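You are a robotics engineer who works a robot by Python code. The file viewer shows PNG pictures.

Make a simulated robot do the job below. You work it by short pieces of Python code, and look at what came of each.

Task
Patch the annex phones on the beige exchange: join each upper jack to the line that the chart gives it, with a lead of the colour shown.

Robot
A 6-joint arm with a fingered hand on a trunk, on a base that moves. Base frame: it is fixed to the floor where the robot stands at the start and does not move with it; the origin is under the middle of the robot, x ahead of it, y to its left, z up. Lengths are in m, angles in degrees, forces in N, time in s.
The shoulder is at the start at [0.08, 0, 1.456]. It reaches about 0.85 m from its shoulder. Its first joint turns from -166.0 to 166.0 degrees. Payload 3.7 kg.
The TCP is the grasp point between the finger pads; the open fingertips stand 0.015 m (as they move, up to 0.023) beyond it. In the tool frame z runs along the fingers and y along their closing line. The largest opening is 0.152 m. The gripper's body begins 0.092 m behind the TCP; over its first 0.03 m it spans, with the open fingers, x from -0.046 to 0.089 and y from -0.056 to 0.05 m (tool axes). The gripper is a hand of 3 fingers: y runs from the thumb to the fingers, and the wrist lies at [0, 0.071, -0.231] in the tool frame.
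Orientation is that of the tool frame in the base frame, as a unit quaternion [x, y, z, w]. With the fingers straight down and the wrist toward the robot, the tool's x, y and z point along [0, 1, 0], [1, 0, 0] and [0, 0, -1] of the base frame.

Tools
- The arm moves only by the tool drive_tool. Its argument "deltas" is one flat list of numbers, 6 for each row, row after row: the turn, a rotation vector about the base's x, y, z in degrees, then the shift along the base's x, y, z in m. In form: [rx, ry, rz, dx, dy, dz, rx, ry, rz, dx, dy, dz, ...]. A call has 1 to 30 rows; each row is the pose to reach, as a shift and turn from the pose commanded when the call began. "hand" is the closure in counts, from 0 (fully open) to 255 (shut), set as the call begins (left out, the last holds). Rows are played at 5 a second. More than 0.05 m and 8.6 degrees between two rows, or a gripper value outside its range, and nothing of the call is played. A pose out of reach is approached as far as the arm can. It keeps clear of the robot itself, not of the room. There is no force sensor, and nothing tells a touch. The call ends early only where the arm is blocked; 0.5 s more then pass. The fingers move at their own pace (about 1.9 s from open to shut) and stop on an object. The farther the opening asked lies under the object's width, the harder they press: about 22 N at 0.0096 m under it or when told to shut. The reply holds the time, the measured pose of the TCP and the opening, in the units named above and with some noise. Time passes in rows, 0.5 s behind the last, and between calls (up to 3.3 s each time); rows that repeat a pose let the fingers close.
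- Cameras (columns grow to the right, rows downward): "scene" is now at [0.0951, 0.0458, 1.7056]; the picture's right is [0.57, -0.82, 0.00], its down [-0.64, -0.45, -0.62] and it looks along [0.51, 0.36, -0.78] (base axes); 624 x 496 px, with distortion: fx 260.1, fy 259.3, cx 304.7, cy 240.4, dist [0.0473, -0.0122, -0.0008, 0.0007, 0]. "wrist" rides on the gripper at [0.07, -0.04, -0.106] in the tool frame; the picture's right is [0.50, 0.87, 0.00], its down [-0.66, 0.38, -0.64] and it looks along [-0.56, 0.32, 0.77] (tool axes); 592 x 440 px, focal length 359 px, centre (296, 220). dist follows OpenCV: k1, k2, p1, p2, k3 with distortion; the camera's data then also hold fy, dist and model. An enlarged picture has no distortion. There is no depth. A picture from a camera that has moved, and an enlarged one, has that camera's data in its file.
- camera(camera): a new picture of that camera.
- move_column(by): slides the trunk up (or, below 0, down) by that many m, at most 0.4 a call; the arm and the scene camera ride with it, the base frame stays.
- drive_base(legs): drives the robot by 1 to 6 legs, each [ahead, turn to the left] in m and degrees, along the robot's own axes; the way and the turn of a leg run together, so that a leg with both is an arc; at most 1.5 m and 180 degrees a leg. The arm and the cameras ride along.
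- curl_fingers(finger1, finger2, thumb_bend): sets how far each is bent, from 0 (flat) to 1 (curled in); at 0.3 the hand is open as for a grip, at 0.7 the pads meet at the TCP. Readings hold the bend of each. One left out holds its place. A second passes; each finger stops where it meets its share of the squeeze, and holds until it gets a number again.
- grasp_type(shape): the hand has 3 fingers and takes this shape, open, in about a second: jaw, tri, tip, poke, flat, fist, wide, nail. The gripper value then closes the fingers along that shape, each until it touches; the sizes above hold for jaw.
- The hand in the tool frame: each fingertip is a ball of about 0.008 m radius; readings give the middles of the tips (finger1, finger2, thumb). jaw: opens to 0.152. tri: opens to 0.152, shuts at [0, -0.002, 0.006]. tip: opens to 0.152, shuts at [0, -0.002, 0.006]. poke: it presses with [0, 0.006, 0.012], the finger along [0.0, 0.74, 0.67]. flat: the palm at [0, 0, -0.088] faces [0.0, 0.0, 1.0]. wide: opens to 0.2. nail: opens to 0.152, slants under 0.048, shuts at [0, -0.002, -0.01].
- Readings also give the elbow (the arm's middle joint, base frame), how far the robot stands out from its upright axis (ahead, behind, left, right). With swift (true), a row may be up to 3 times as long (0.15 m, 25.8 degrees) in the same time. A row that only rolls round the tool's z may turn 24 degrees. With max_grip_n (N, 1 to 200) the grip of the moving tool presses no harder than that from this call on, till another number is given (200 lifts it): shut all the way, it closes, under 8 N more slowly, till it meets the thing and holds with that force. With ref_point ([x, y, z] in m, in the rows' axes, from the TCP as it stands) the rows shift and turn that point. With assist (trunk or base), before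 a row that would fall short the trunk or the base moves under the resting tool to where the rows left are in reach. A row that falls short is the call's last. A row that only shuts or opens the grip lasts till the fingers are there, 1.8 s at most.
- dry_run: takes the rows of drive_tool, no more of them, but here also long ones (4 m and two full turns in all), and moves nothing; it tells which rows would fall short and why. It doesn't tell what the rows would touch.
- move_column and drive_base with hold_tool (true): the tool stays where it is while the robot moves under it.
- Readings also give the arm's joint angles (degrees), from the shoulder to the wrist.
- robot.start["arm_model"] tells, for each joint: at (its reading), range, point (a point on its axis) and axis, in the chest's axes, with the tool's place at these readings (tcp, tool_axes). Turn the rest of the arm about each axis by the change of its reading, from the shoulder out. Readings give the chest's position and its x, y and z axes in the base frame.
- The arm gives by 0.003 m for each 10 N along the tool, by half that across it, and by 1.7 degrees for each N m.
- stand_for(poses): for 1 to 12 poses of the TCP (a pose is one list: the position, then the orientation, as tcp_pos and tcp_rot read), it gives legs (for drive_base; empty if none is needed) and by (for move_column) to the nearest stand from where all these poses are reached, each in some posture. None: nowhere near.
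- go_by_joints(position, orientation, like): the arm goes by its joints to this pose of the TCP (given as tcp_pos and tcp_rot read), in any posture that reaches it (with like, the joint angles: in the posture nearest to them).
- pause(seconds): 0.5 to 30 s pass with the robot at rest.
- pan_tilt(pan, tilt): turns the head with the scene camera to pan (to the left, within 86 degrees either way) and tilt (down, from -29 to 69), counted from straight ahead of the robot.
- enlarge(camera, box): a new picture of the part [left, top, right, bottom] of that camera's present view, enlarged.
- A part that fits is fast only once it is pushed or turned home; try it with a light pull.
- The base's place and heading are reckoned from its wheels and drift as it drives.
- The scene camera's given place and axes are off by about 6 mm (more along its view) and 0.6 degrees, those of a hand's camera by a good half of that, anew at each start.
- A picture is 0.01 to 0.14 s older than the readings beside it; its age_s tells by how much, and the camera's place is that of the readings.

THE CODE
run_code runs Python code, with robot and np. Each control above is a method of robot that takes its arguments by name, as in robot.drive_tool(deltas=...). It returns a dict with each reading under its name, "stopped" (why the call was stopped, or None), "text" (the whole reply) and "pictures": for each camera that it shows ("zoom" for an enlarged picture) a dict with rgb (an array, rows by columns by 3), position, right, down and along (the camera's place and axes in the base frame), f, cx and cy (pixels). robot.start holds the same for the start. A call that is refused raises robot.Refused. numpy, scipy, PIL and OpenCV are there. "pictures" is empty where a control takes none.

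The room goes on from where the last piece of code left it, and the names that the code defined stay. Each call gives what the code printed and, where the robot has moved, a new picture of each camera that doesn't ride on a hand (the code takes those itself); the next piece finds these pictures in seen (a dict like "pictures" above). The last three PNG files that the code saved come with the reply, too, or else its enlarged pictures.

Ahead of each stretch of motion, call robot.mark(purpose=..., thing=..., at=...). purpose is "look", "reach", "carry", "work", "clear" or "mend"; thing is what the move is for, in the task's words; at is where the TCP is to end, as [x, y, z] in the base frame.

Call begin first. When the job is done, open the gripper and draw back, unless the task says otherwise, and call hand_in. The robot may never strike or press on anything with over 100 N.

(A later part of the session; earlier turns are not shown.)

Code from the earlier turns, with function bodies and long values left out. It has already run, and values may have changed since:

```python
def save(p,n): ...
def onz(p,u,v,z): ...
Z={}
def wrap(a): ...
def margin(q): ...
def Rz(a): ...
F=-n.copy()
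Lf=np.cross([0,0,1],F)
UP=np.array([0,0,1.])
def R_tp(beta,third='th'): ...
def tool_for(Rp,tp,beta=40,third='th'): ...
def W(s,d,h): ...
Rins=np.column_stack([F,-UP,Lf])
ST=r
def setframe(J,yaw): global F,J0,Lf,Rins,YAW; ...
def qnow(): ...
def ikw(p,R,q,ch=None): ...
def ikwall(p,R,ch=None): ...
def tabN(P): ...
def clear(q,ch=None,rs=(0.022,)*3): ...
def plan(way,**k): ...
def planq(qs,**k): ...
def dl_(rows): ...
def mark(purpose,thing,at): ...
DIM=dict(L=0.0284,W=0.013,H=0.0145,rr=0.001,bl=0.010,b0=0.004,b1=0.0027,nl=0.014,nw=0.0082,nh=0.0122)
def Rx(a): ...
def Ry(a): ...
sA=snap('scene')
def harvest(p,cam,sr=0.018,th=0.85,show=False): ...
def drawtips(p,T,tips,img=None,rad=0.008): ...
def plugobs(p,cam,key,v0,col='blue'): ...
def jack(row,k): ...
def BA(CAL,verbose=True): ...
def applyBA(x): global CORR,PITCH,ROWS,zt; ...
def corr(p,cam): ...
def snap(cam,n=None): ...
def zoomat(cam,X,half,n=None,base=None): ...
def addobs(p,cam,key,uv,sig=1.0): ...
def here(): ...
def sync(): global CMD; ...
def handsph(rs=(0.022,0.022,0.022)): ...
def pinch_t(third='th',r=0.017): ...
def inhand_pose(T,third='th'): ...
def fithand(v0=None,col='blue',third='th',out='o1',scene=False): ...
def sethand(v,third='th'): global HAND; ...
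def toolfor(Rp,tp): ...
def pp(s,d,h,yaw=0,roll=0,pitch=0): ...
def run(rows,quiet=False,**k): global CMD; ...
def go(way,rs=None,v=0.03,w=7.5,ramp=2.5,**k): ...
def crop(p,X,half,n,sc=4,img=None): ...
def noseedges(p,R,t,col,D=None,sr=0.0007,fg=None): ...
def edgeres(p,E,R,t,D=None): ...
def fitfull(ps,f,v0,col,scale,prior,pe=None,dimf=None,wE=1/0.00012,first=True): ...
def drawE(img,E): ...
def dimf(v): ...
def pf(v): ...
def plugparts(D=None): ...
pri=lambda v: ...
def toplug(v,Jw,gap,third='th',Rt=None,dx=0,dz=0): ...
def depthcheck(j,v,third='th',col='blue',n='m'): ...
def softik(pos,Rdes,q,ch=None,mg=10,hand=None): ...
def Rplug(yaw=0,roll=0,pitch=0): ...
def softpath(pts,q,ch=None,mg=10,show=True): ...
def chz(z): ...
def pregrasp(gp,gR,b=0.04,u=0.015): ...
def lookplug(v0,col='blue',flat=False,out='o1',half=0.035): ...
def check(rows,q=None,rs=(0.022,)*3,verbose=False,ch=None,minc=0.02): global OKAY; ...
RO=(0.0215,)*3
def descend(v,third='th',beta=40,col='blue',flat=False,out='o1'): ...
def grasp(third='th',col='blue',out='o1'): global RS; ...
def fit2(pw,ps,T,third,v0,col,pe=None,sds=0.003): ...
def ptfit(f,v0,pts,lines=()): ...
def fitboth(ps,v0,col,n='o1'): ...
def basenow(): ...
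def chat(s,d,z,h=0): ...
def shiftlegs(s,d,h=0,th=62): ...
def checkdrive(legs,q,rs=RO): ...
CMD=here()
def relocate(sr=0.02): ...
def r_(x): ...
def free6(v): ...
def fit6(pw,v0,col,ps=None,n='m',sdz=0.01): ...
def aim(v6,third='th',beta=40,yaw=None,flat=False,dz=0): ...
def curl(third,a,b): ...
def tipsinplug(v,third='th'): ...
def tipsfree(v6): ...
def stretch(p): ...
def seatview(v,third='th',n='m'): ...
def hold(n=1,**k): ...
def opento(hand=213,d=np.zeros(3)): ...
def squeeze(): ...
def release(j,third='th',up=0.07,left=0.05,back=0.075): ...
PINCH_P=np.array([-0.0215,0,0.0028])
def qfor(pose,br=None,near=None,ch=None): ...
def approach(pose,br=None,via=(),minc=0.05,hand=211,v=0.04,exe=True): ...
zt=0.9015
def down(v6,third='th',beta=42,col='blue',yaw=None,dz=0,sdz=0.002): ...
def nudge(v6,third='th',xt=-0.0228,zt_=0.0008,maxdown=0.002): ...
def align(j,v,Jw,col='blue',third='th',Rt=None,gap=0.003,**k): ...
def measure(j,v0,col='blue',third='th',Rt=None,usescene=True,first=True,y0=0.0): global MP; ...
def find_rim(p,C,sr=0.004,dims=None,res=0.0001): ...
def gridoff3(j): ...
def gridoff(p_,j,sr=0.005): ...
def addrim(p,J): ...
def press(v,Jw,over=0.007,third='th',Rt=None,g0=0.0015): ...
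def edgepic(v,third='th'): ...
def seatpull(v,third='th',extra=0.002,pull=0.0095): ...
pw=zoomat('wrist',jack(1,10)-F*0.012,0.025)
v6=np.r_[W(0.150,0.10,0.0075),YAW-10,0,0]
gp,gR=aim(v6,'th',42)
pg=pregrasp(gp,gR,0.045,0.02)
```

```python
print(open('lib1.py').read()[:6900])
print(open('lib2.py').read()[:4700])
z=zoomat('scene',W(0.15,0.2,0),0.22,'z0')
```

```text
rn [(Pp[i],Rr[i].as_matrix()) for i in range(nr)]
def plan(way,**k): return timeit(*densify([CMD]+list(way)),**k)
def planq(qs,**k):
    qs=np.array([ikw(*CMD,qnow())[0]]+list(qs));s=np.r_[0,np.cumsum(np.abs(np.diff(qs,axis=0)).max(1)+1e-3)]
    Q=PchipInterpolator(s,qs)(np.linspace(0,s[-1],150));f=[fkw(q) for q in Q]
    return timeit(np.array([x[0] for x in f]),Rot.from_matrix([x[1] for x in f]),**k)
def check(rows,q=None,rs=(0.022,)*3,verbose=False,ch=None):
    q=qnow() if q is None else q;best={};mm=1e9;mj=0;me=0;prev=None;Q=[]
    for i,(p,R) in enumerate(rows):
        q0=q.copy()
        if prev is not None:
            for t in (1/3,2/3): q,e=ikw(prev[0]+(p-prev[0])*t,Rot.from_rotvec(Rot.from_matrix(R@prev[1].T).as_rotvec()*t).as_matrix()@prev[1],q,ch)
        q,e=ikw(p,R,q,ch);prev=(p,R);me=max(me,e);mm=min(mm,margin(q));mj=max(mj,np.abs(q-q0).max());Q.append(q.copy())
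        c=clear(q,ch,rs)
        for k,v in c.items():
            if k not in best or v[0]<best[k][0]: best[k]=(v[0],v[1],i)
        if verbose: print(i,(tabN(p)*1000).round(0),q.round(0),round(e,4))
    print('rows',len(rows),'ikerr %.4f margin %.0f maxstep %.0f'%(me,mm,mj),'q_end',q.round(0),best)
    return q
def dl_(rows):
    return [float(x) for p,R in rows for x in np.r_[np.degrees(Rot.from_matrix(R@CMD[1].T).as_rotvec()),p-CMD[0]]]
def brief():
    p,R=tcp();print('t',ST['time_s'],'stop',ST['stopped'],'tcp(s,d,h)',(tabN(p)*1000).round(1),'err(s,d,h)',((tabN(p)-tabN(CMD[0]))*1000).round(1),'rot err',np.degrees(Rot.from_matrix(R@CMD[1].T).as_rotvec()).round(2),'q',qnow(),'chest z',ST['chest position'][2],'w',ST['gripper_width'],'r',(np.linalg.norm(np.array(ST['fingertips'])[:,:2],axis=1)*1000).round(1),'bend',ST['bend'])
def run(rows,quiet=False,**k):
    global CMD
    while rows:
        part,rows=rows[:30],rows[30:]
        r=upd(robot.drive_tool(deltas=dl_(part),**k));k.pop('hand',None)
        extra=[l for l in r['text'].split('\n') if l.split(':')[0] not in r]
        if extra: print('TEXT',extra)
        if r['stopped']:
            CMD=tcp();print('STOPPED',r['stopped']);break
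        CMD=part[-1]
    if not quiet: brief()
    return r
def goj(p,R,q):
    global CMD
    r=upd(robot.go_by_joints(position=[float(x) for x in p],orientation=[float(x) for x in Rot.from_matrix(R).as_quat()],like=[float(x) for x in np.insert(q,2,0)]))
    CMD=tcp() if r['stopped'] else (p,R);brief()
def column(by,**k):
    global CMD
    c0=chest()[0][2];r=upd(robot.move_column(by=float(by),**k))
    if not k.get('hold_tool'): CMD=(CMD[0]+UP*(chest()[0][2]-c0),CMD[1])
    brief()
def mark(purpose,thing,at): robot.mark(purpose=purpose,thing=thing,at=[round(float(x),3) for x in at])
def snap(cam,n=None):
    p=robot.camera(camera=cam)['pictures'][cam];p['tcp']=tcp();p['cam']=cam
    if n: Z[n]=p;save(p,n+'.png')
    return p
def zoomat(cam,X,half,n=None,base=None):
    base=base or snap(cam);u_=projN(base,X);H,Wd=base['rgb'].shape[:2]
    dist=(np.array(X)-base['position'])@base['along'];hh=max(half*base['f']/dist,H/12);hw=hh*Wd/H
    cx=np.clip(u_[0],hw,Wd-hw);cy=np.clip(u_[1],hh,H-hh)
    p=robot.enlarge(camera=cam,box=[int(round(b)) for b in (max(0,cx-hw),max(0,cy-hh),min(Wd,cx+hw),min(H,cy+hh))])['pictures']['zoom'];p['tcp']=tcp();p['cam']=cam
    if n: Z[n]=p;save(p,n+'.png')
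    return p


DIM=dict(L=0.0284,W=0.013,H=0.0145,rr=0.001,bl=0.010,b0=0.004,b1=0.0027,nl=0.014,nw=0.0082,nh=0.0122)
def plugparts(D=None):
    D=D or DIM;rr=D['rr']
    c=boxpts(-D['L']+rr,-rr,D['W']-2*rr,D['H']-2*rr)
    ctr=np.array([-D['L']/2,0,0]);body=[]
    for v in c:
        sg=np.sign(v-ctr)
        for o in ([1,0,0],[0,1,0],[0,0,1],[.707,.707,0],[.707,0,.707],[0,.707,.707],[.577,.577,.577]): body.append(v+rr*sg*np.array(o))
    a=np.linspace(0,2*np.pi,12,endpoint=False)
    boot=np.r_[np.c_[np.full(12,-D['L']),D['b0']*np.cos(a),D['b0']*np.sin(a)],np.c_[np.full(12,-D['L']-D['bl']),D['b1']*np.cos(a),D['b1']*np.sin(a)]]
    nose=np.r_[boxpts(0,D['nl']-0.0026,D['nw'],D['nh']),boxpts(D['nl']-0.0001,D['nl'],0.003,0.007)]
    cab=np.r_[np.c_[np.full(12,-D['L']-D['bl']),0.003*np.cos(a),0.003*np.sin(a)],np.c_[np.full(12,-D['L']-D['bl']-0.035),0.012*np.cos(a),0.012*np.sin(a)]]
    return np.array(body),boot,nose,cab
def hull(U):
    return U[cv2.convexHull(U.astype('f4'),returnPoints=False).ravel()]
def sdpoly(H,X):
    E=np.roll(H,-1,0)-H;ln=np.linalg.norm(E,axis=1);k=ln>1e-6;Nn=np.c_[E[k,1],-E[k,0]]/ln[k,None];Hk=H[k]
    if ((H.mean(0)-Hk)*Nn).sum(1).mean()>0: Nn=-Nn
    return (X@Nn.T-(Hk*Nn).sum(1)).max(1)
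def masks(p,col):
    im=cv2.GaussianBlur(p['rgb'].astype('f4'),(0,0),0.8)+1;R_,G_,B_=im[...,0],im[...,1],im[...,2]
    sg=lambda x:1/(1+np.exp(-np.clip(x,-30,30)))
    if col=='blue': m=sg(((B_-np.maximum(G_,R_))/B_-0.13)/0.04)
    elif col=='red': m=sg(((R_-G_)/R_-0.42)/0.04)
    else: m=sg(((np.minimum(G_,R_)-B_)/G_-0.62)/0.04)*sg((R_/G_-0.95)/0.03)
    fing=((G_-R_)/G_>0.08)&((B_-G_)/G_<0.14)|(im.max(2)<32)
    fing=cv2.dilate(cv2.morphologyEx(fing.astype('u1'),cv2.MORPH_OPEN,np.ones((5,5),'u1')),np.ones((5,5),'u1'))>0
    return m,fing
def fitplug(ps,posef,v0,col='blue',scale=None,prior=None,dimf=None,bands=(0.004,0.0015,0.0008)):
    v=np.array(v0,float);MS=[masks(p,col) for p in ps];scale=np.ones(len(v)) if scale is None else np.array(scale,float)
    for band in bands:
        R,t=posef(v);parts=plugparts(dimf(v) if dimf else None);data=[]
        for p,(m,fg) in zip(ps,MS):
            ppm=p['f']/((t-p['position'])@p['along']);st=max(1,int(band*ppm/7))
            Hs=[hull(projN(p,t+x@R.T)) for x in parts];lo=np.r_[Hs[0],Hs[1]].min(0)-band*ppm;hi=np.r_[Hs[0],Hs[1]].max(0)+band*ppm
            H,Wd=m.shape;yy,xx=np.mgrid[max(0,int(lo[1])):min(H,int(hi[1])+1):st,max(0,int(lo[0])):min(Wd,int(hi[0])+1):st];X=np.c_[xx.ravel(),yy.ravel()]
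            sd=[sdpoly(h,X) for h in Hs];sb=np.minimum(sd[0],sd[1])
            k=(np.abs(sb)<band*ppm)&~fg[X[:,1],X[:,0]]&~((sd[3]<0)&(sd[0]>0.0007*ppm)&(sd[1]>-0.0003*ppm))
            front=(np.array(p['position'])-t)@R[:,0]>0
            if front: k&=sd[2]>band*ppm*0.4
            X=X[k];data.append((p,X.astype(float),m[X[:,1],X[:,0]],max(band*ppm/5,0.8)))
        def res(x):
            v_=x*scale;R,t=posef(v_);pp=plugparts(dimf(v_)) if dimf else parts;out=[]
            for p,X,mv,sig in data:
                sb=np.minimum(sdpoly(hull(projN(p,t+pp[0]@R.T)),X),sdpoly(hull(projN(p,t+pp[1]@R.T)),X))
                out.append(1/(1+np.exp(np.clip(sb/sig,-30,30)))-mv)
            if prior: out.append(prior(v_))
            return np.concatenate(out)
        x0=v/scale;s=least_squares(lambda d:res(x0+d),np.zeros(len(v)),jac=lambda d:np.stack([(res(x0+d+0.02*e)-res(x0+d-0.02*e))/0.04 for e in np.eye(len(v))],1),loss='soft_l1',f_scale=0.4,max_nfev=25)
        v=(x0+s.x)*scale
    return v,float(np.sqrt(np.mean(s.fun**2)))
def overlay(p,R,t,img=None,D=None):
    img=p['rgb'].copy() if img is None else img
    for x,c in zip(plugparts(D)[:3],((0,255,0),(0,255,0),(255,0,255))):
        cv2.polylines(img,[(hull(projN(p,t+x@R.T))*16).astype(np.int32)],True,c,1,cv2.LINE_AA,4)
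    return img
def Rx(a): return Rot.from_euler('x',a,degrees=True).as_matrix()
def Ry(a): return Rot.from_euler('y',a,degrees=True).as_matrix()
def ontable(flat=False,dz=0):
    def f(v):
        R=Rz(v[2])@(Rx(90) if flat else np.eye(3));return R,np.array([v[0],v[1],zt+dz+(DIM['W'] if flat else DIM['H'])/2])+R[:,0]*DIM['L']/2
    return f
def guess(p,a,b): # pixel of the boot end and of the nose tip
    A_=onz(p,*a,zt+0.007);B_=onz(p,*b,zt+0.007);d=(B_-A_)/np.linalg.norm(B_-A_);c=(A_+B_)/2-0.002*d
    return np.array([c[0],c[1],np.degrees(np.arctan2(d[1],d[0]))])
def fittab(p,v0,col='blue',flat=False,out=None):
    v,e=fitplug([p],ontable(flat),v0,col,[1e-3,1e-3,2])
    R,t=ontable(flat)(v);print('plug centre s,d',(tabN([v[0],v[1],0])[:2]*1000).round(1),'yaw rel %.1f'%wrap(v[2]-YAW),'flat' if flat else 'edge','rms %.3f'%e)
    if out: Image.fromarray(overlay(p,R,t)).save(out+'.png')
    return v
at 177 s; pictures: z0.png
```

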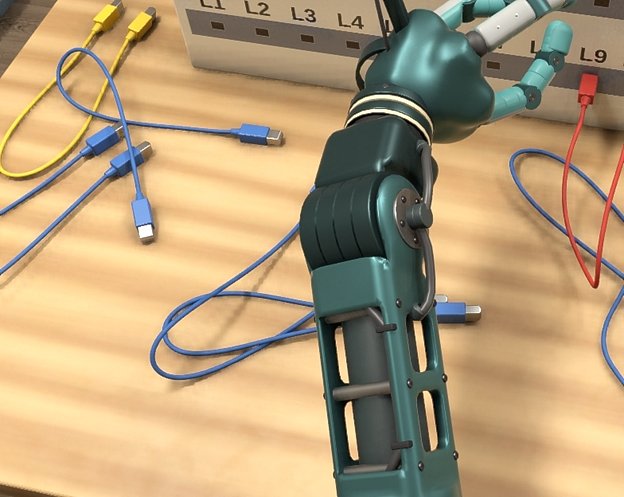

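```python
pw=snap('wrist','w0')
print(v6,tabN(v6[:3]),wrap(v6[3]-YAW))
for b in (42,40):
  gp,gR=aim(v6,'th',b)
  for bb,uu in ((0.035,0.012),(0.02,0.02),(0.02,0.025)):
    pg=pregrasp(gp,gR,bb,uu);print(b,bb,uu,[q.round(0) for q in ikwall(*pg) if margin(q)>-5])
print(R_tp(40,'th').round(3),R_tp(40,'f1').round(3),R_tp(40,'f2').round(3))
print(DIM)
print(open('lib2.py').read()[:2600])
```

```text
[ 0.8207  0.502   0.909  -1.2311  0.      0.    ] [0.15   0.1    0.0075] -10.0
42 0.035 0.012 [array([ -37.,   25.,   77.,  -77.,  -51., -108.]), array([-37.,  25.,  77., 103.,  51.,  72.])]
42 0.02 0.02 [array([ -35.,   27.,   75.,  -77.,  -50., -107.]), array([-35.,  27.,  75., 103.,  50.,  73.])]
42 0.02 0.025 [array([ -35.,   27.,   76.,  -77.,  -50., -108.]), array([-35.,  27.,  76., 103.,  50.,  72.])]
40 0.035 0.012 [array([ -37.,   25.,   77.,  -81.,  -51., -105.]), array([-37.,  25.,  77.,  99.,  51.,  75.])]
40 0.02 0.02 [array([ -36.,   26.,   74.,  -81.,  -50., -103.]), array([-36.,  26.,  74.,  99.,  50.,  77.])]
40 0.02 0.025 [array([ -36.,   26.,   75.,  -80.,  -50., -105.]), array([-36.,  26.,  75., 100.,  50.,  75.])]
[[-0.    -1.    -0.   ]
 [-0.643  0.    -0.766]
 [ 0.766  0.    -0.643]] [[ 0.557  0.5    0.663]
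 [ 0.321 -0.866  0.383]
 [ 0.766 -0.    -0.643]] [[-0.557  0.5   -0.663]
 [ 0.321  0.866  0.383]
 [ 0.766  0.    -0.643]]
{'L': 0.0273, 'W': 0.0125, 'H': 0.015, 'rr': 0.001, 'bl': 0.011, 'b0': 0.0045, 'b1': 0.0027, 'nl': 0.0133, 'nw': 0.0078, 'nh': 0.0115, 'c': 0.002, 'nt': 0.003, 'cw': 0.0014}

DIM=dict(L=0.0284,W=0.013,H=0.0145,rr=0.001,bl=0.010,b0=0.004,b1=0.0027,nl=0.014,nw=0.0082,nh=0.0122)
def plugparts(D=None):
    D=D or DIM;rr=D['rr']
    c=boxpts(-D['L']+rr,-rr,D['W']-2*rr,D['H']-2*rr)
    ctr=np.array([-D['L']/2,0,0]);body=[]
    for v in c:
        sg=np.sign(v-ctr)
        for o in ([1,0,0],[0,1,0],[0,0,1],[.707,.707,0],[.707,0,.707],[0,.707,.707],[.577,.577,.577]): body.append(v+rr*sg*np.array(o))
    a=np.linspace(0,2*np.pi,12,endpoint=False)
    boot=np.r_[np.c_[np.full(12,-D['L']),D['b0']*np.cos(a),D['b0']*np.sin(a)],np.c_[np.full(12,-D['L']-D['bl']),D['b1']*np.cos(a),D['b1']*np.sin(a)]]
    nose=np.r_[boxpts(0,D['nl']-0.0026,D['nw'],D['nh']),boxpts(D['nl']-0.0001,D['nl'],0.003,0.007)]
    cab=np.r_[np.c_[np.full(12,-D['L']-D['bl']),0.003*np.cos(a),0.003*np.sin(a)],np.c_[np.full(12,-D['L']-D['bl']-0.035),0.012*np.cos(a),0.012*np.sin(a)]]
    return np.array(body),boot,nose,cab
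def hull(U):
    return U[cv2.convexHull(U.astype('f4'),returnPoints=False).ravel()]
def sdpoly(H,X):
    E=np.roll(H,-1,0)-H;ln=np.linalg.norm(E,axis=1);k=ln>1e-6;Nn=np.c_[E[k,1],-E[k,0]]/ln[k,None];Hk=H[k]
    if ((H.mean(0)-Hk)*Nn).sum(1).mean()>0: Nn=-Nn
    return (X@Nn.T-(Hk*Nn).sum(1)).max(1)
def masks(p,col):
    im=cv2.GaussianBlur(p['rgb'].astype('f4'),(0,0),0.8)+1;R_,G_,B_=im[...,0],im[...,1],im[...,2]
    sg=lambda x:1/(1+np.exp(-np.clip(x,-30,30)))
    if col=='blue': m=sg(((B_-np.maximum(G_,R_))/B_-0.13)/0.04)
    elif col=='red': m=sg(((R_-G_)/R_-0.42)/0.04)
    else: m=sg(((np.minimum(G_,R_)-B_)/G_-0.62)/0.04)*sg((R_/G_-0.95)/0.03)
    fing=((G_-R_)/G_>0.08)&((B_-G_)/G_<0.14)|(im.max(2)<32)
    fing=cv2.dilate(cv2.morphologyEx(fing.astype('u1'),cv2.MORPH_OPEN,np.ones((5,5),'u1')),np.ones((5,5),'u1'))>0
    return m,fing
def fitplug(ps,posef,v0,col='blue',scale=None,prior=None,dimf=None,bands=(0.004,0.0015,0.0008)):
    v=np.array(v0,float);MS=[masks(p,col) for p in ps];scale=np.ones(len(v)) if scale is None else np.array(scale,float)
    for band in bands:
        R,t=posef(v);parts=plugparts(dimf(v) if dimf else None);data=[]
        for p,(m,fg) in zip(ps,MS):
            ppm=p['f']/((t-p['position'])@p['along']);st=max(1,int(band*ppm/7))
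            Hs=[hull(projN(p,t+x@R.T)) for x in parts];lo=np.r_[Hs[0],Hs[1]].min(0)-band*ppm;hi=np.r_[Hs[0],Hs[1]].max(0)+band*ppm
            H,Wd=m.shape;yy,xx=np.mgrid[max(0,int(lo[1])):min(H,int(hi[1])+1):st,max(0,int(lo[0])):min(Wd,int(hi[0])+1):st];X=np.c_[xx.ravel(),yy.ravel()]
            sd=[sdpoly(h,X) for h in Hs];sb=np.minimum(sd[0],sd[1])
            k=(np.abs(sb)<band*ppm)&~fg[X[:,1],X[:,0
at 177 s; pictures: w0.png
```

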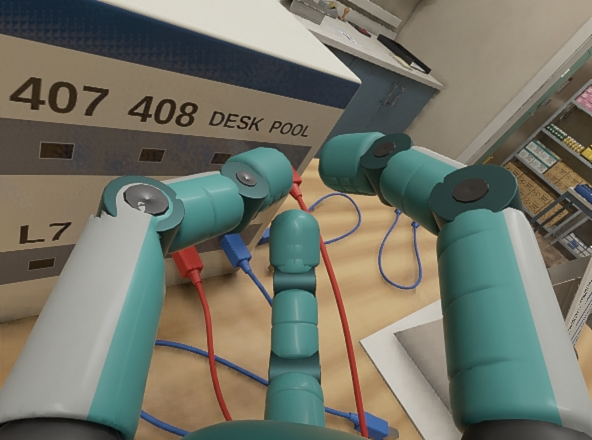

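```python
gp,gR=aim(v6,'th',41);pg=pregrasp(gp,gR,0.03,0.02)
rows=approach(pg,br=1,via=0.03,exe=False)
print(OKAY,[ (tabN(r[0])*1000).round(0).tolist() for r in rows])
if OKAY:
    mark('reach','blue lead for L8',gp);run(rows,hand=211);sync()
    pw=snap('wrist','w0');z=zoomat('scene',W(0.18,0.17,0),0.15,'z0')
```

```text
OK [] rows 18 ikerr 0.0000 margin 4 (17, 4) maxstep 10 q_end [-36.  26.  77. 102.  51.  73.] {'table': (0.039, 'tip', 17), 'exch': (0.069, 'tip', 0)}
True [[324.0, 95.0, 211.0], [318.0, 95.0, 204.0], [305.0, 98.0, 195.0], [292.0, 101.0, 192.0], [281.0, 104.0, 196.0], [270.0, 106.0, 199.0], [255.0, 108.0, 191.0], [242.0, 110.0, 177.0], [233.0, 113.0, 164.0], [222.0, 115.0, 153.0], [207.0, 118.0, 142.0], [194.0, 120.0, 128.0], [187.0, 121.0, 111.0], [179.0, 122.0, 96.0], [169.0, 123.0, 81.0], [157.0, 126.0, 69.0], [148.0, 128.0, 63.0], [145.0, 129.0, 60.0]]
SHORT None z of: [0.0, 0.0]
trunk travel left (down, up): [-0.689, 0.151]
robot x, y, heading: [0.1979, 0.1611, 11.8]
stands out: [0.689, 0.268, 0.304, 0.304]
chest position: [0.1984, 0.1617, 1.3283]
chest axes: [[0.9787, 0.2052, 0.0], [-0.2052, 0.9787, -0.0001], [0.0, 0.0001, 1.0]]
head pan, tilt: [8.0, 52.0]
t 179.4 stop None tcp(s,d,h) [254.3 107.5 187.9] err(s,d,h) [-0.3  0.4 -0.7] rot err [-0.04 -0.08 -0.05] q [-17.5  12.   98.4  25.6  -1.   94.6] chest z 1.3283 w 0.0263 r [21.6 22.  22.1] bend [0.63, 0.63, 0.63]
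Traceback (most recent call last):
  File "code119", line 5, in <module>
    mark('reach','blue lead for L8',gp);run(rows,hand=211);sync()
                                        ~~~^^^^^^^^^^^^^^^
  File "code40", line 25, in run
    print('SHORT',r['stopped'],r['text'][-300:]);CMD=here();brief();raise RuntimeError('short')
                                                                    ^^^^^^^^^^^^^^^^^^^^^^^^^^^
RuntimeError: short
at 179 s; pictures: scene
```

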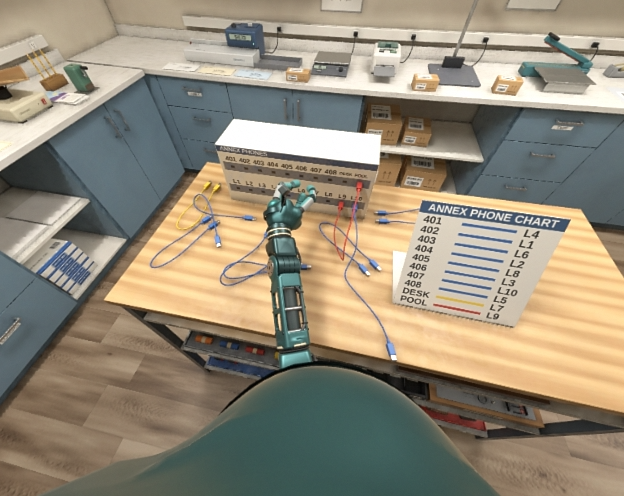

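```python
print(ST['text'][:700])
print(qnow(), ikw(*CMD,qnow()))
rows=approach(pg,br=1,via=0.0,exe=False)
q=qnow()
for r in rows:
    q,e=ikw(*r,q);print((tabN(r[0])*1000).round(0),q.round(1))
```

```text
time_s: 179.4
tcp_pos: [0.8292, 0.3978, 1.0894]
tcp_rot: [0.681, -0.243, 0.665, -0.185]
gripper_width: 0.0263
shape: jaw
bend: [0.63, 0.63, 0.63]
fingertips: [[0.0186, 0.0109, 0.0064], [-0.0192, 0.0108, 0.0062], [0.0006, -0.0221, 0.0057]]
joint angles: [-17.5, 12.0, 0.0, 98.4, 25.6, -1.0, 94.6]
elbow: [0.3696, 0.2291, 1.0035]
out of reach, approached as far as the arm can: row 8 (row 8: the arm can't take that pose from this posture; short by 0.017 m and 7.0 degrees)
joints allow a turn about the tool's z of: [0.0, 0.0]
trunk travel left (down, up): [-0.689, 0.151]
robot x, y, heading: [0.1979, 0.1611, 11.8]
stands out: [0.689, 0.268, 0.304, 0.304]
chest position: [0.1984, 0.1617, 1.3283]
ch
[-17.5  12.   98.4  25.6  -1.   94.6] (array([-17.5234,  12.2275,  98.1498,  26.0531,  -0.9874,  94.1509]), np.float64(8.318042940898408e-06))
OK [] rows 12 ikerr 0.0000 margin 4 (11, 4) maxstep 8 q_end [-36.  26.  77. 102.  51.  72.] {'table': (0.039, 'tip', 11)}
[252. 107. 186.] [-17.9  12.2  97.6  26.9   0.2  94.5]
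[243. 109. 178.] [-19.1  12.3  95.9  32.9   3.7  92.2]
[232. 111. 164.] [-21.1  12.4  93.3  41.    9.3  89.9]
[221. 114. 148.] [-23.5  12.7  90.8  49.5  15.1  87.5]
[208. 116. 135.] [-26.2  13.7  88.4  57.9  20.8  85.1]
[197. 119. 121.] [-28.7  15.   86.3  66.1  26.4  82.7]
[185. 121. 108.] [-31.2  16.6  84.5  74.1  31.9  80.5]
[174. 123.  95.] [-33.2  18.6  82.7  81.8  37.2  78.2]
[164. 125.  81.] [-34.6  20.8  80.8  89.3  42.3  76.1]
[154. 127.  69.] [-35.7  23.3  78.9  96.3  47.1  74.1]
[147. 128.  62.] [-36.3  25.   77.7 100.6  50.   72.9]
[145. 129.  60.] [-36.4  25.6  77.3 102.   51.   72.5]
at 179 s; pictures: none, as the robot has not moved
```

```python
def dry(rows):
    r=robot.dry_run(deltas=dl_(rows[:30]));t=r['text'];print(t[:500]);return r
r=dry(rows)
r=dry(rows[1:])
```

```text
every row is in reach
fingertips at the last pose, as now bent (base frame): [[0.787, 0.484, 0.95], [0.788, 0.521, 0.95], [0.809, 0.502, 0.975]]
every row is in reach
fingertips at the last pose, as now bent (base frame): [[0.787, 0.484, 0.95], [0.788, 0.521, 0.95], [0.809, 0.502, 0.975]]
at 179 s; pictures: scene
```

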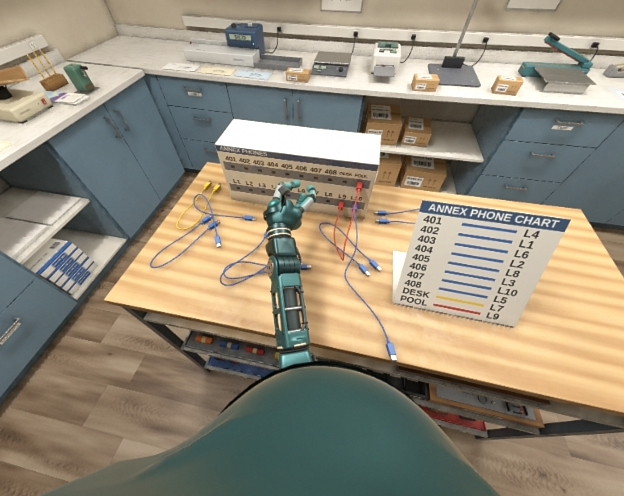

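```python
def dry(rows):
    t=robot.dry_run(deltas=dl_(rows[:30]))['text'];ok=t.startswith('every row')
    if not ok: print('DRY',t[:400])
    return ok
run(rows,hand=211);sync()
pw=snap('wrist','w0');z=zoomat('scene',W(0.18,0.17,0),0.15,'z0')
```

```text
t 182.2 stop None tcp(s,d,h) [145.3 129.1  59.7] err(s,d,h) [ 0.4  0.1 -0.6] rot err [0.18 0.   0.06] q [-36.5  25.3  77.7 102.1  51.   72.5] chest z 1.3283 w 0.0263 r [21.6 22.  22.1] bend [0.63, 0.63, 0.63]
sync [-0.8  1.1 -1.4] [0.1  0.04 0.13]
at 182 s; pictures: scene, w0.png, z0.png
```

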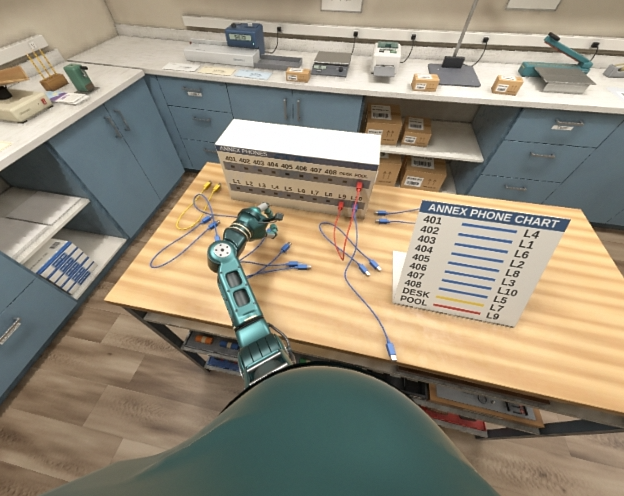

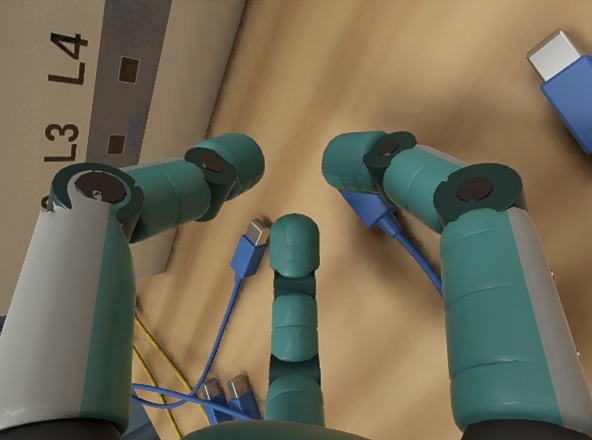

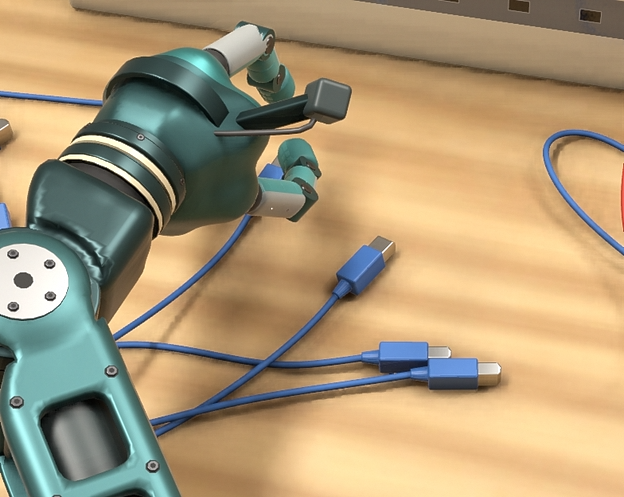

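```python
z=Z['z0'];X=onz(z,235,385,zt+0.003);print(tabN(X))
zz=zoomat('scene',X,0.045,'z1')
pw=Z['w0'];X=onz(pw,375,210,zt+0.007);print(tabN(X),tabN(onz(pw,400,237,zt+0.007)),tabN(onz(pw,440,292,zt+0.004)))
pz=zoomat('wrist',X,0.035,'w1')
```

```text
[0.1658 0.2739 0.003 ]
[0.1394 0.14   0.007 ] [0.1367 0.157  0.007 ] [0.1271 0.1846 0.004 ]
at 182 s; pictures: z1.png, w1.png
```

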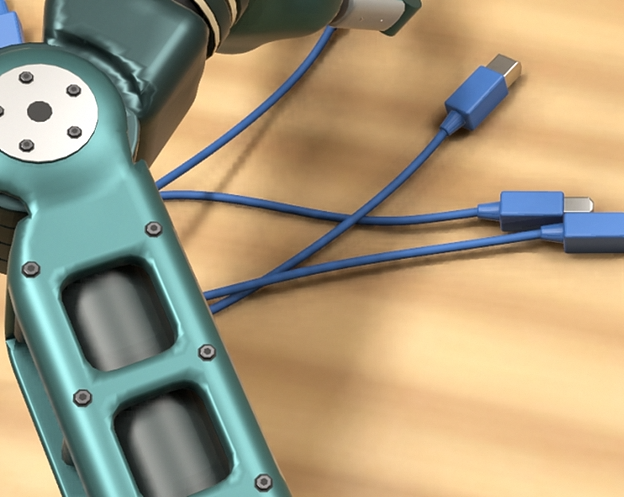

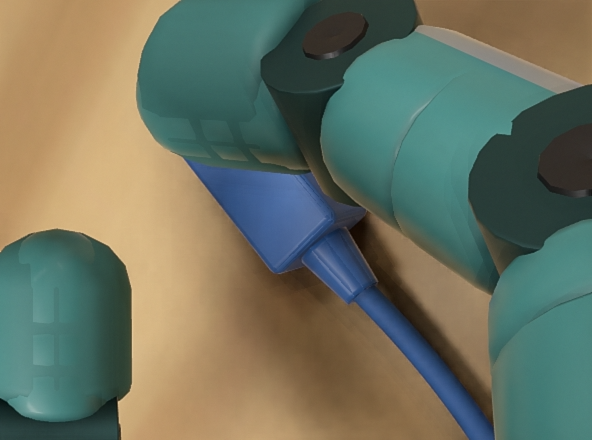

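```python
pz=Z['w1']
a=onz(pz,365,295,zt+0.0075);b=onz(pz,315,242,zt+0.0075);d=(b-a)/np.linalg.norm(b-a);print(tabN(a),tabN(b),wrap(np.degrees(np.arctan2(d[1],d[0]))-YAW))
c=b+d*DIM['L']/2
v0=np.array([c[0],c[1],np.degrees(np.arctan2(d[1],d[0]))])
vs=fitboth([pz],v0,'blue')
```

```text
[0.137  0.156  0.0075] [0.1387 0.1448 0.0075] -8.256999924785987
edge [142.3 131.8] yaw -13.1 rms 0.337
flat [142.2 131.5] yaw -14.1 rms 0.281
at 182 s; pictures: o1.png
```

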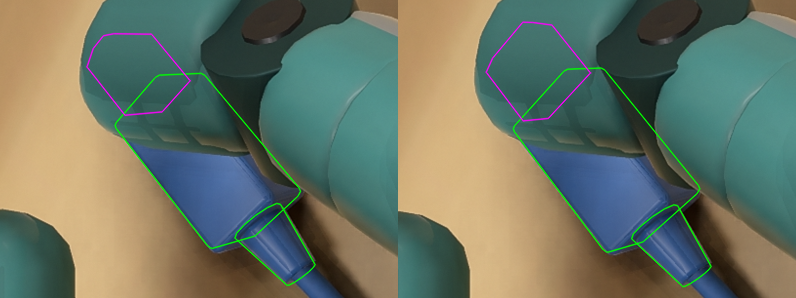

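```python
v6=np.array([vs[0][0],vs[0][1],zt+0.0075,vs[0][2],0,0])
gp,gR=aim(v6,'th',41);pg=pregrasp(gp,gR,0.008,0.018)
rows=plan([pg],v=0.02,ramp=1.5);check(rows,rs=RO,minc=0.01)
if OKAY and dry(rows):
    mark('reach','blue lead for L8',gp);run(rows);sync()
    pz=zoomat('wrist',v6[:3],0.035,'w1');vs=fitboth([pz],vs[0],'blue')
```

```text
BAD [] rows 3 ikerr 0.0000 margin -1 (2, 4) maxstep 3 q_end [-39.  26.  74.  98.  56.  78.] {'table': (0.023, 'tip', 2)}
at 182 s; pictures: none, as the robot has not moved
```

```python
print(robot.start['arm_model'] if False else [ (j['range']) for j in robot.start['arm_model']['joints']] if 'joints' in robot.start['arm_model'] else robot.start['arm_model'])
for z_ in (1.25,1.29,1.328,1.37,1.41):
  for b in (38,42,46):
    gp,gR=aim(v6,'th',b);print(z_,b,[q.round(0) for q in ikwall(gp,gR,chz(z_)) if margin(q)>-8 and q[4]>0])
```

```text
{'at': [-55.47, 68.71, 0.0, 25.95, 35.81, -115.17, 65.13], 'range': [[-164.0, 164.0], [-66.0, 124.0], [0.0, 0.0], [2.0, 147.0], [-164.0, 164.0], [-115.0, 55.0], [-172.0, 172.0]], 'point': [[0.08, -0.0003, 0.0983], [0.08, -0.0003, 0.0001], [0.1341, 0.0783, -0.0371], [0.2675, 0.2722, -0.0912], [0.3164, 0.3433, -0.1193], [0.417, 0.4894, -0.1049], [0.372, 0.4894, -0.1585]], 'axis': [[0.0, 0.0002, -1.0], [0.8238, -0.5669, -0.0001], [0.0, 0.0, 0.0], [0.8238, -0.5669, -0.0001], [0.565, 0.8211, 0.0812], [0.695, -0.4206, -0.5832], [-0.6427, 0.0002, -0.7661]], 'slides': [False, False, False, False, False, False, False], 'tcp': [0.3463, 0.4895, -0.3354], 'tool_axes': [[0.0001, 1.0, 0.0002], [1.0, -0.0001, 0.0001], [0.0001, 0.0002, -1.0]]}
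1.25 38 [array([-39.,  27.,  82., 100.,  56.,  70.])]
1.25 42 [array([-38.,  28.,  83., 106.,  58.,  64.])]
1.25 46 [array([-37.,  29.,  83., 112.,  60.,  59.])]
1.29 38 [array([-39.,  26.,  74.,  94.,  55.,  79.])]
1.29 42 [array([-38.,  27.,  76., 101.,  56.,  73.])]
1.29 46 [array([-37.,  28.,  77., 108.,  57.,  68.])]
1.328 38 [array([-39.,  26.,  66.,  89.,  55.,  90.])]
1.328 42 [array([-38.,  27.,  68.,  96.,  55.,  83.])]
1.328 46 [array([-37.,  27.,  70., 102.,  55.,  77.])]
1.37 38 [array([-39.,  28.,  53.,  81.,  56., 102.])]
1.37 42 [array([-38.,  28.,  56.,  88.,  54.,  96.])]
1.37 46 [array([-37.,  28.,  59.,  95.,  54.,  89.])]
1.41 38 [array([-39.,  33.,  33.,  73.,  59., 119.])]
1.41 42 [array([-38.,  32.,  40.,  80.,  56., 111.])]
1.41 46 [array([-37.,  31.,  45.,  87.,  53., 103.])]
at 182 s; pictures: none, as the robot has not moved
```

```python
hy=YAW-7
gp,gR=aim(v6,'th',42,yaw=hy);pg=pregrasp(gp,gR,0.006,0.018)
rows=plan([pg],v=0.02,ramp=1.5);check(rows,rs=RO,minc=0.01)
if OKAY and dry(rows):
    mark('reach','blue lead for L8',gp);run(rows);sync()
    pz=zoomat('wrist',v6[:3],0.035,'w1');vs=fitboth([pz],vs[0],'blue')
```

```text
OK [] rows 3 ikerr 0.0000 margin 5 (0, 4) maxstep 1 q_end [-37.  23.  79. 103.  49.  72.] {'table': (0.022, 'tip', 2)}
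t 183.2 stop None tcp(s,d,h) [141.1 143.4  42.8] err(s,d,h) [0.9 0.7 0.2] rot err [-0.18 -0.09 -0.16] q [-36.8  22.6  79.2 103.3  48.7  72.1] chest z 1.3283 w 0.0263 r [21.6 22.  22.1] bend [0.63, 0.63, 0.63]
sync [ 0.6 -0.2  0.5] [-0.25  0.   -0.13]
edge [141.9 133.2] yaw -13.2 rms 0.307
flat [141.6 132.2] yaw -13.2 rms 0.284
at 183 s; pictures: scene, w1.png, o1.png
```

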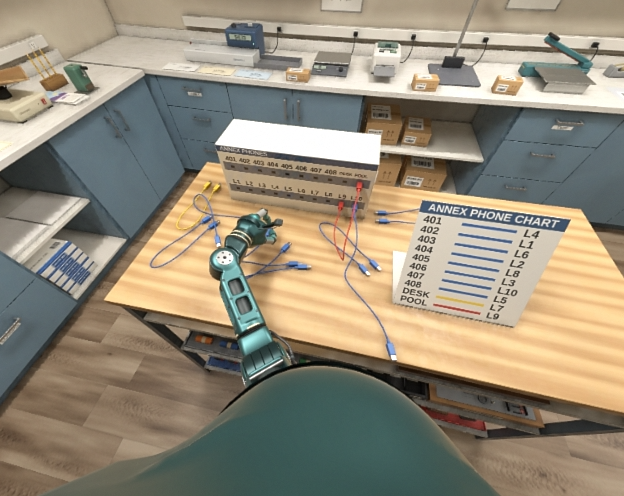

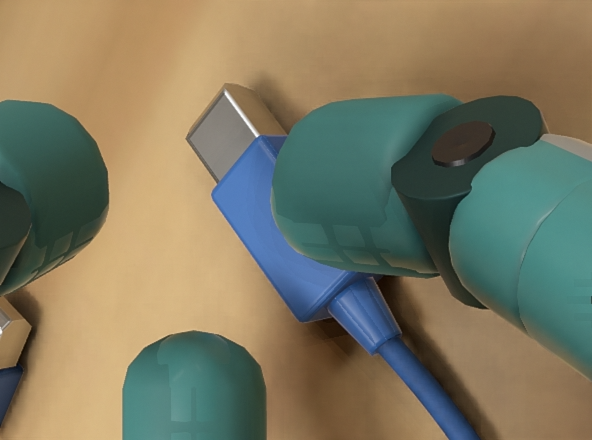

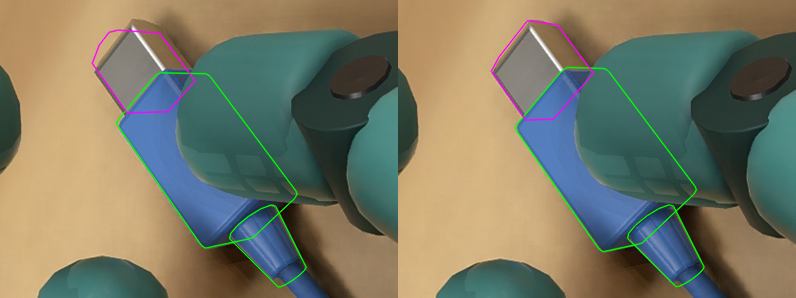

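```python
FLAT=True
def inhand_pose(T,third='th'):
    def f(v):
        R0n=R_tp(40,third);Rr=R0n@Ry(v[3])@Rz(v[4])@Rx(v[5])
        return T[1]@Rr@(Rx(-90) if FLAT else np.eye(3)),T[0]+T[1]@(pinch_t(third)+Rr@(-PINCH_P+v[:3]))
    return f
def upfr(v6):
    R_,t_=free6(v6);return R_@Rx(-90*round(v6[5]/90)),t_
def tipsfree(v6):
    T=here();R_,t_=upfr(v6);print('tips',[(R_.T@(T[0]+T[1]@x-t_)*1000).round(1).tolist() for x in np.array(ST['fingertips'])],'h',[round((T[0]+T[1]@x)[2]*1000-zt*1000,1) for x in np.array(ST['fingertips'])])
def nudge(v6,third='th',xt=-0.0228,zt_=None,maxdown=0.002):
    zt_=(0.0018 if FLAT else 0.0008) if zt_ is None else zt_
    T=here();R_,t_=upfr(v6);tp=np.array([R_.T@(T[0]+T[1]@x-t_) for x in np.array(ST['fingertips'])]);idx=[i for i,k in enumerate(('f1','f2','th')) if k!=third]
    m=tp[idx].mean(0);Rh=Rz(v6[3]);d=np.array([xt-m[0],-m[1],np.clip(zt_-m[2],-maxdown,0.002)]);print('nudge',(d*1000).round(1))
    if np.abs(d).max()>0.0012: run(plan([(CMD[0]+Rh@d,CMD[1])],v=0.004,ramp=1),quiet=True)
def tipsinplug(v,third='th'):
    sethand(v,third);Rr=HAND[1]@(Rx(90) if FLAT else np.eye(3));print('tips in plug frame',[(Rr.T@(x-HAND[0])*1000).round(1).tolist() for x in np.array(ST['fingertips'])])
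vh=np.array([0,0,-0.00125,0,0,0.]);print(Rz(YAW)@Rx(-90)-Rins)
for g in (0.009,-0.02):
    pre=toplug(vh,jack(0,8),g)
    for q in ikwall(*pre):
        if margin(q)>-10: print(g,q.round(0),clear(q,None,(0.015,0.015,0.012)))
```

```text
[[ 0. -0.  0.]
 [ 0.  0.  0.]
 [ 0.  0.  0.]]
0.009 [  -6.   23.   84.  -28.  -19. -153.] {'table': (0.058, 'tip'), 'exch': (0.022, 'tip'), 'chart': (0.166, 'cam'), 'plugs': (0.012, 'fing')}
0.009 [ -6.  23.  84. 152.  19.  27.] {'table': (0.058, 'tip'), 'exch': (0.022, 'tip'), 'chart': (0.166, 'cam'), 'plugs': (0.012, 'fing')}
-0.02 [  -5.   28.   75.  -32.  -16. -149.] {'table': (0.058, 'tip'), 'exch': (-0.007, 'tip'), 'chart': (0.18, 'cam'), 'plugs': (0.001, 'fing')}
-0.02 [ -5.  28.  75. 148.  16.  31.] {'table': (0.058, 'tip'), 'exch': (-0.007, 'tip'), 'chart': (0.18, 'cam'), 'plugs': (0.001, 'fing')}
at 183 s; pictures: none, as the robot has not moved
```

```python
v6=np.array([vs[1][0],vs[1][1],zt+DIM['W']/2,vs[1][2],0,-90.])
hy=YAW-9
gp,gR=aim(v6,'th',42,yaw=hy)
rows=plan([(gp,gR)],v=0.012,ramp=1.5);check(rows,rs=RO,minc=-0.01)
if OKAY and dry(rows):
    run(rows)
    pw=zoomat('wrist',v6[:3],0.032);v6=fit6(pw,v6,'blue',sdz=0.002);tipsfree(v6)
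```

```text
OK [] rows 4 ikerr 0.0000 margin 5 (3, 4) maxstep 3 q_end [-37.  24.  72.  98.  50.  80.] {'table': (-0.0, 'tip', 3)}
t 184.5 stop None tcp(s,d,h) [139.6 138.3  20.9] err(s,d,h) [-0.4 -0.4  0.3] rot err [0.15 0.09 0.3 ] q [-37.2  24.1  72.   97.9  49.6  80.3] chest z 1.3283 w 0.0263 r [21.6 22.  22.1] bend [0.63, 0.63, 0.63]
centre [140.  129.6   4.3] yaw -13.0 pitch 0.5 roll -89.9 rms 0.228
lowest body, nose mm -2.0 0.2
tips [[-22.6, -18.8, 4.3], [-25.5, 18.9, 4.5], [-2.6, 0.6, 29.5]] h [np.float64(8.6), np.float64(9.0), np.float64(33.7)]
at 184 s; pictures: scene, m.png
```

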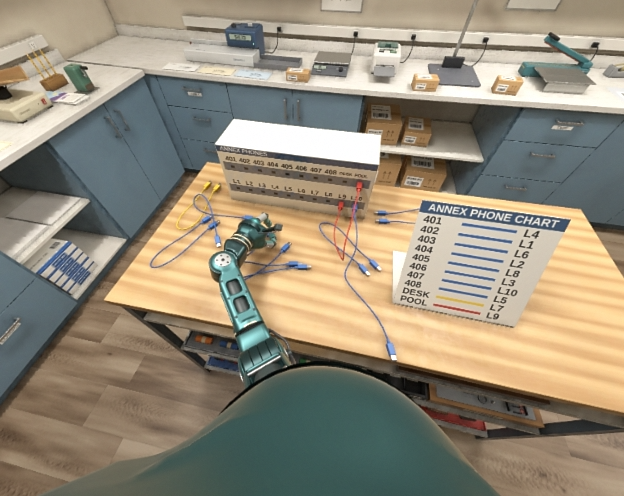

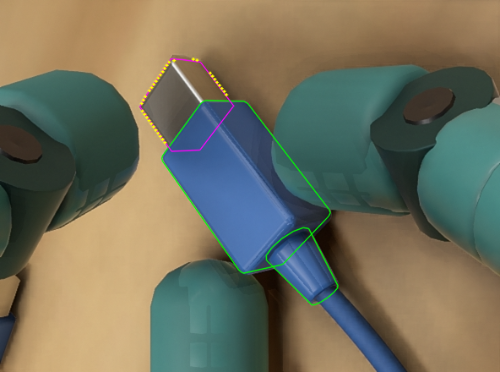

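```python
nudge(v6,'th',maxdown=0.0026)
squeeze()
vh,_=fithand(np.array([0,0,-0.00125,0,0,0.]),'blue','th');tipsinplug(vh)
```

```text
nudge [ 1.3 -0.  -2.6]
t 188.4 stop None tcp(s,d,h) [139.2 136.3  18.8] err(s,d,h) [-1.1 -1.1  0.8] rot err [ 0.11 -0.16  0.19] q [-37.   24.3  71.2  97.2  49.4  81.3] chest z 1.3283 w 0.0084 r [14.3 14.   0. ] bend [0.67, 0.67, 0.75]
[[0.0124, 0.0071, 0.0055], [-0.0118, 0.0076, 0.0055], [0.0, 0.0, 0.0025]]
in hand: shift mm [-0.3 -0.1  0.3] pitch,yaw,roll [ 1. -3. -1.] rms 0.208
tips in plug frame [[-20.0, -12.3, 3.7], [-21.6, 11.9, 3.7], [-18.5, 0.1, 11.3]]
at 188 s; pictures: scene, o1.png
```

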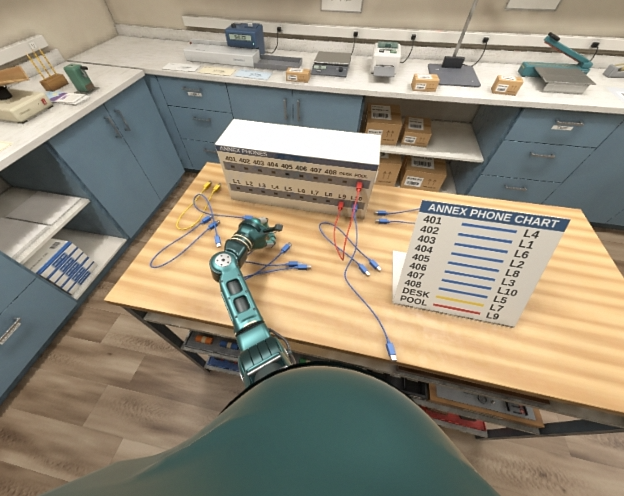

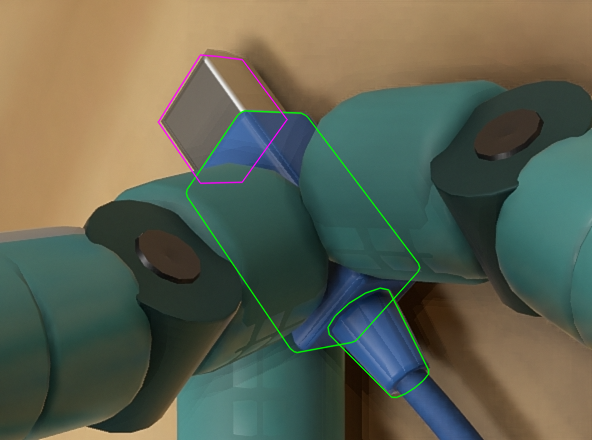

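```python
sethand(vh,'th');RS=(0.0143,0.014,0.001)
T=here();print(tabN(T[0]+T[1]@HAND[0]))
Q=softpath([(0.143,0.118,0.04,-10,90),(0.15,0.15,0.16,-5,90),(0.16,0.19,0.32,0,90,-10),(0.18,0.22,0.45,0,90,-20),(0.20,0.24,0.53,0,90,-25)],qnow(),mg=4)
rows=planq(Q,v=0.033);check(rows,rs=RS);dry(rows)
```

```text
[0.1435 0.1172 0.0044]
[143. 118.  40.] q [-37.  23.  79.  99.  48.  77.] dev 0 wrist [0.11 0.36 0.14]
[150. 150. 160.] q [-37.  20. 108. 121.  51.  44.] dev 3 wrist [0.14 0.4  0.25]
[160. 190. 320.] q [-39.  23. 130. 132.  51.  21.] dev 8 wrist [0.18 0.45 0.34]
[180. 220. 450.] q [-41.  32. 139. 133.  51.   8.] dev 12 wrist [0.19 0.48 0.41]
[200. 240. 530.] q [-42.  41. 141. 135.  51.  -1.] dev 15 wrist [0.19 0.49 0.45]
OK [] rows 19 ikerr 0.0000 margin 4 (13, 4) maxstep 11 q_end [-42.  41. 141. 135.  51.  -1.] {'table': (0.006, 'tip', 0)}
at 188 s; pictures: scene
```

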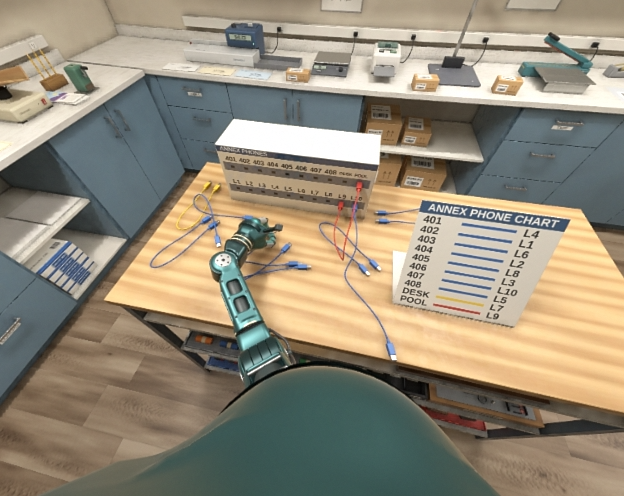

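```python
rows=planq(Q[:4],v=0.03);check(rows,rs=RS);assert OKAY and dry(rows)
mark('carry','blue lead to L8',toplug(vh,jack(0,8),0.009)[0]);run(rows);sync()
z=zoomat('scene',W(0.17,0.25,0.05),0.22,'z0');pw=snap('wrist','w0')
```

```text
OK [] rows 18 ikerr 0.0000 margin 4 (15, 4) maxstep 10 q_end [-41.  32. 139. 133.  51.   8.] {'table': (0.005, 'tip', 0)}
t 192.5 stop None tcp(s,d,h) [179.5 245.2 449.6] err(s,d,h) [-0.   1.1 -0.7] rot err [ 0.03 -0.07  0.14] q [-41.3  31.9 138.9 133.2  50.8   7.8] chest z 1.3283 w 0.0077 r [14.3 14.   1.1] bend [0.67, 0.68, 0.73]
sync [-1.4 -0.5 -1.3] [0.08 0.02 0.28]
at 193 s; pictures: scene, z0.png, w0.png
```

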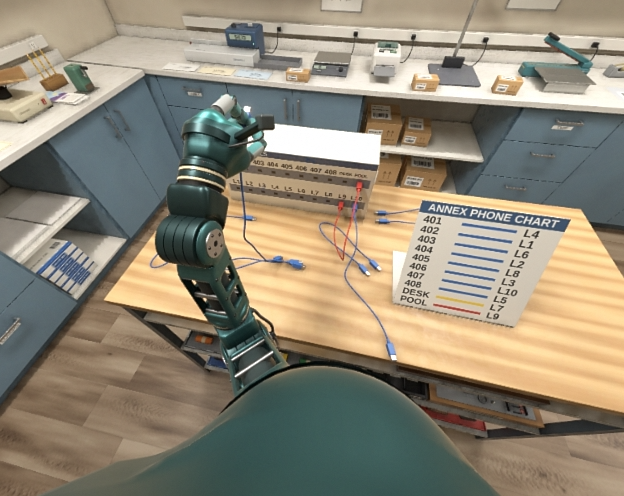

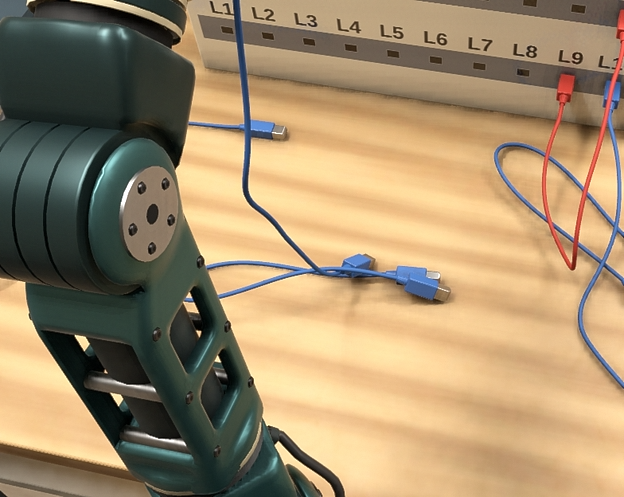

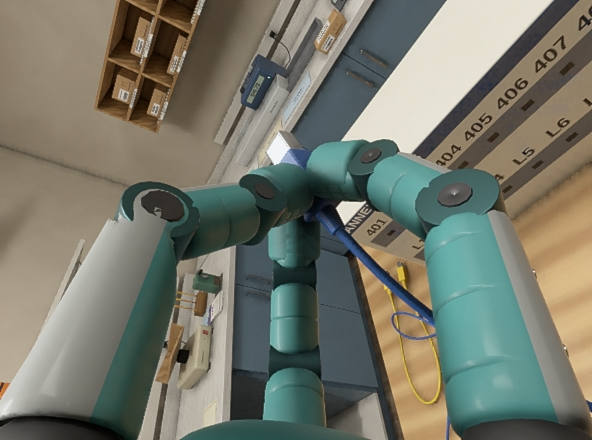

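```python
z=Z['z0'];X=onz(z,355,268,zt+0.01);print(tabN(X))
zz=zoomat('scene',X,0.045,'z1')
vh,_=fithand(vh,'blue','th');tipsinplug(vh)
```

```text
[0.2033 0.2357 0.01  ]
in hand: shift mm [ 1.3  1.7 -1.4] pitch,yaw,roll [ 4.5 -4.  -2.8] rms 0.236
tips in plug frame [[-21.6, -14.1, 5.0], [-23.5, 10.0, 5.8], [-20.4, -2.1, 14.3]]
at 194 s; pictures: z1.png, o1.png
```

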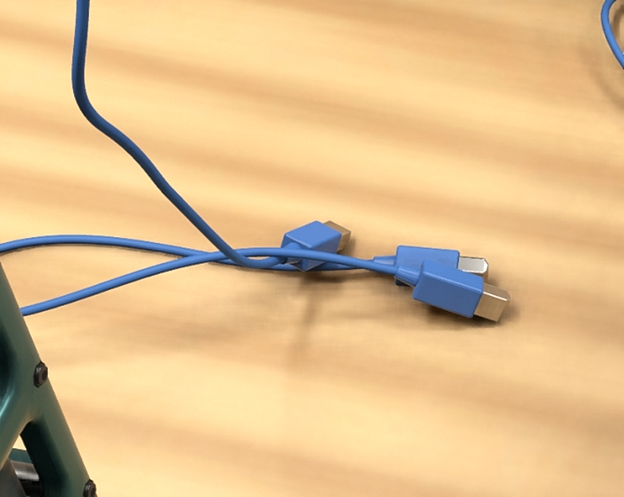

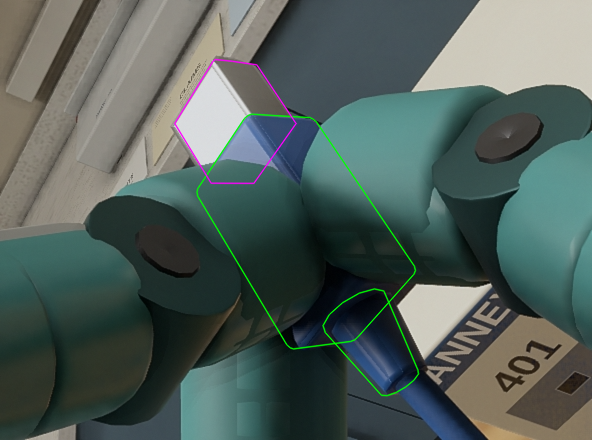

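```python
sethand(vh,'th')
Q=softpath([(0.19,0.195,0.49,0,90,-20),(0.21,0.17,0.53,0,90,-20)],qnow(),mg=4)
rows=planq(Q,v=0.02);check(rows,rs=RS);assert OKAY and dry(rows)
run(rows);sync()
z=zoomat('scene',W(0.2,0.23,0.05),0.12,'z0')
```

```text
[190. 195. 490.] q [-36.  38. 137. 141.  51.   5.] dev 11 wrist [0.2  0.46 0.44]
[210. 170. 530.] q [-30.  45. 134. 147.  51.   3.] dev 13 wrist [0.22 0.43 0.47]
OK [] rows 8 ikerr 0.0000 margin 4 (7, 4) maxstep 3 q_end [-30.  45. 134. 147.  51.   3.] {}
t 195.7 stop None tcp(s,d,h) [213.5 196.9 531.3] err(s,d,h) [ 2.5 -0.3  1.4] rot err [ 0.    0.09 -0.09] q [-29.9  44.8 134.1 147.6  51.6   2.6] chest z 1.3283 w 0.0082 r [14.3 14.   1.1] bend [0.67, 0.68, 0.74]
sync [1.3 0.1 1.3] [0.09 0.12 0.01]
at 196 s; pictures: scene, z0.png
```

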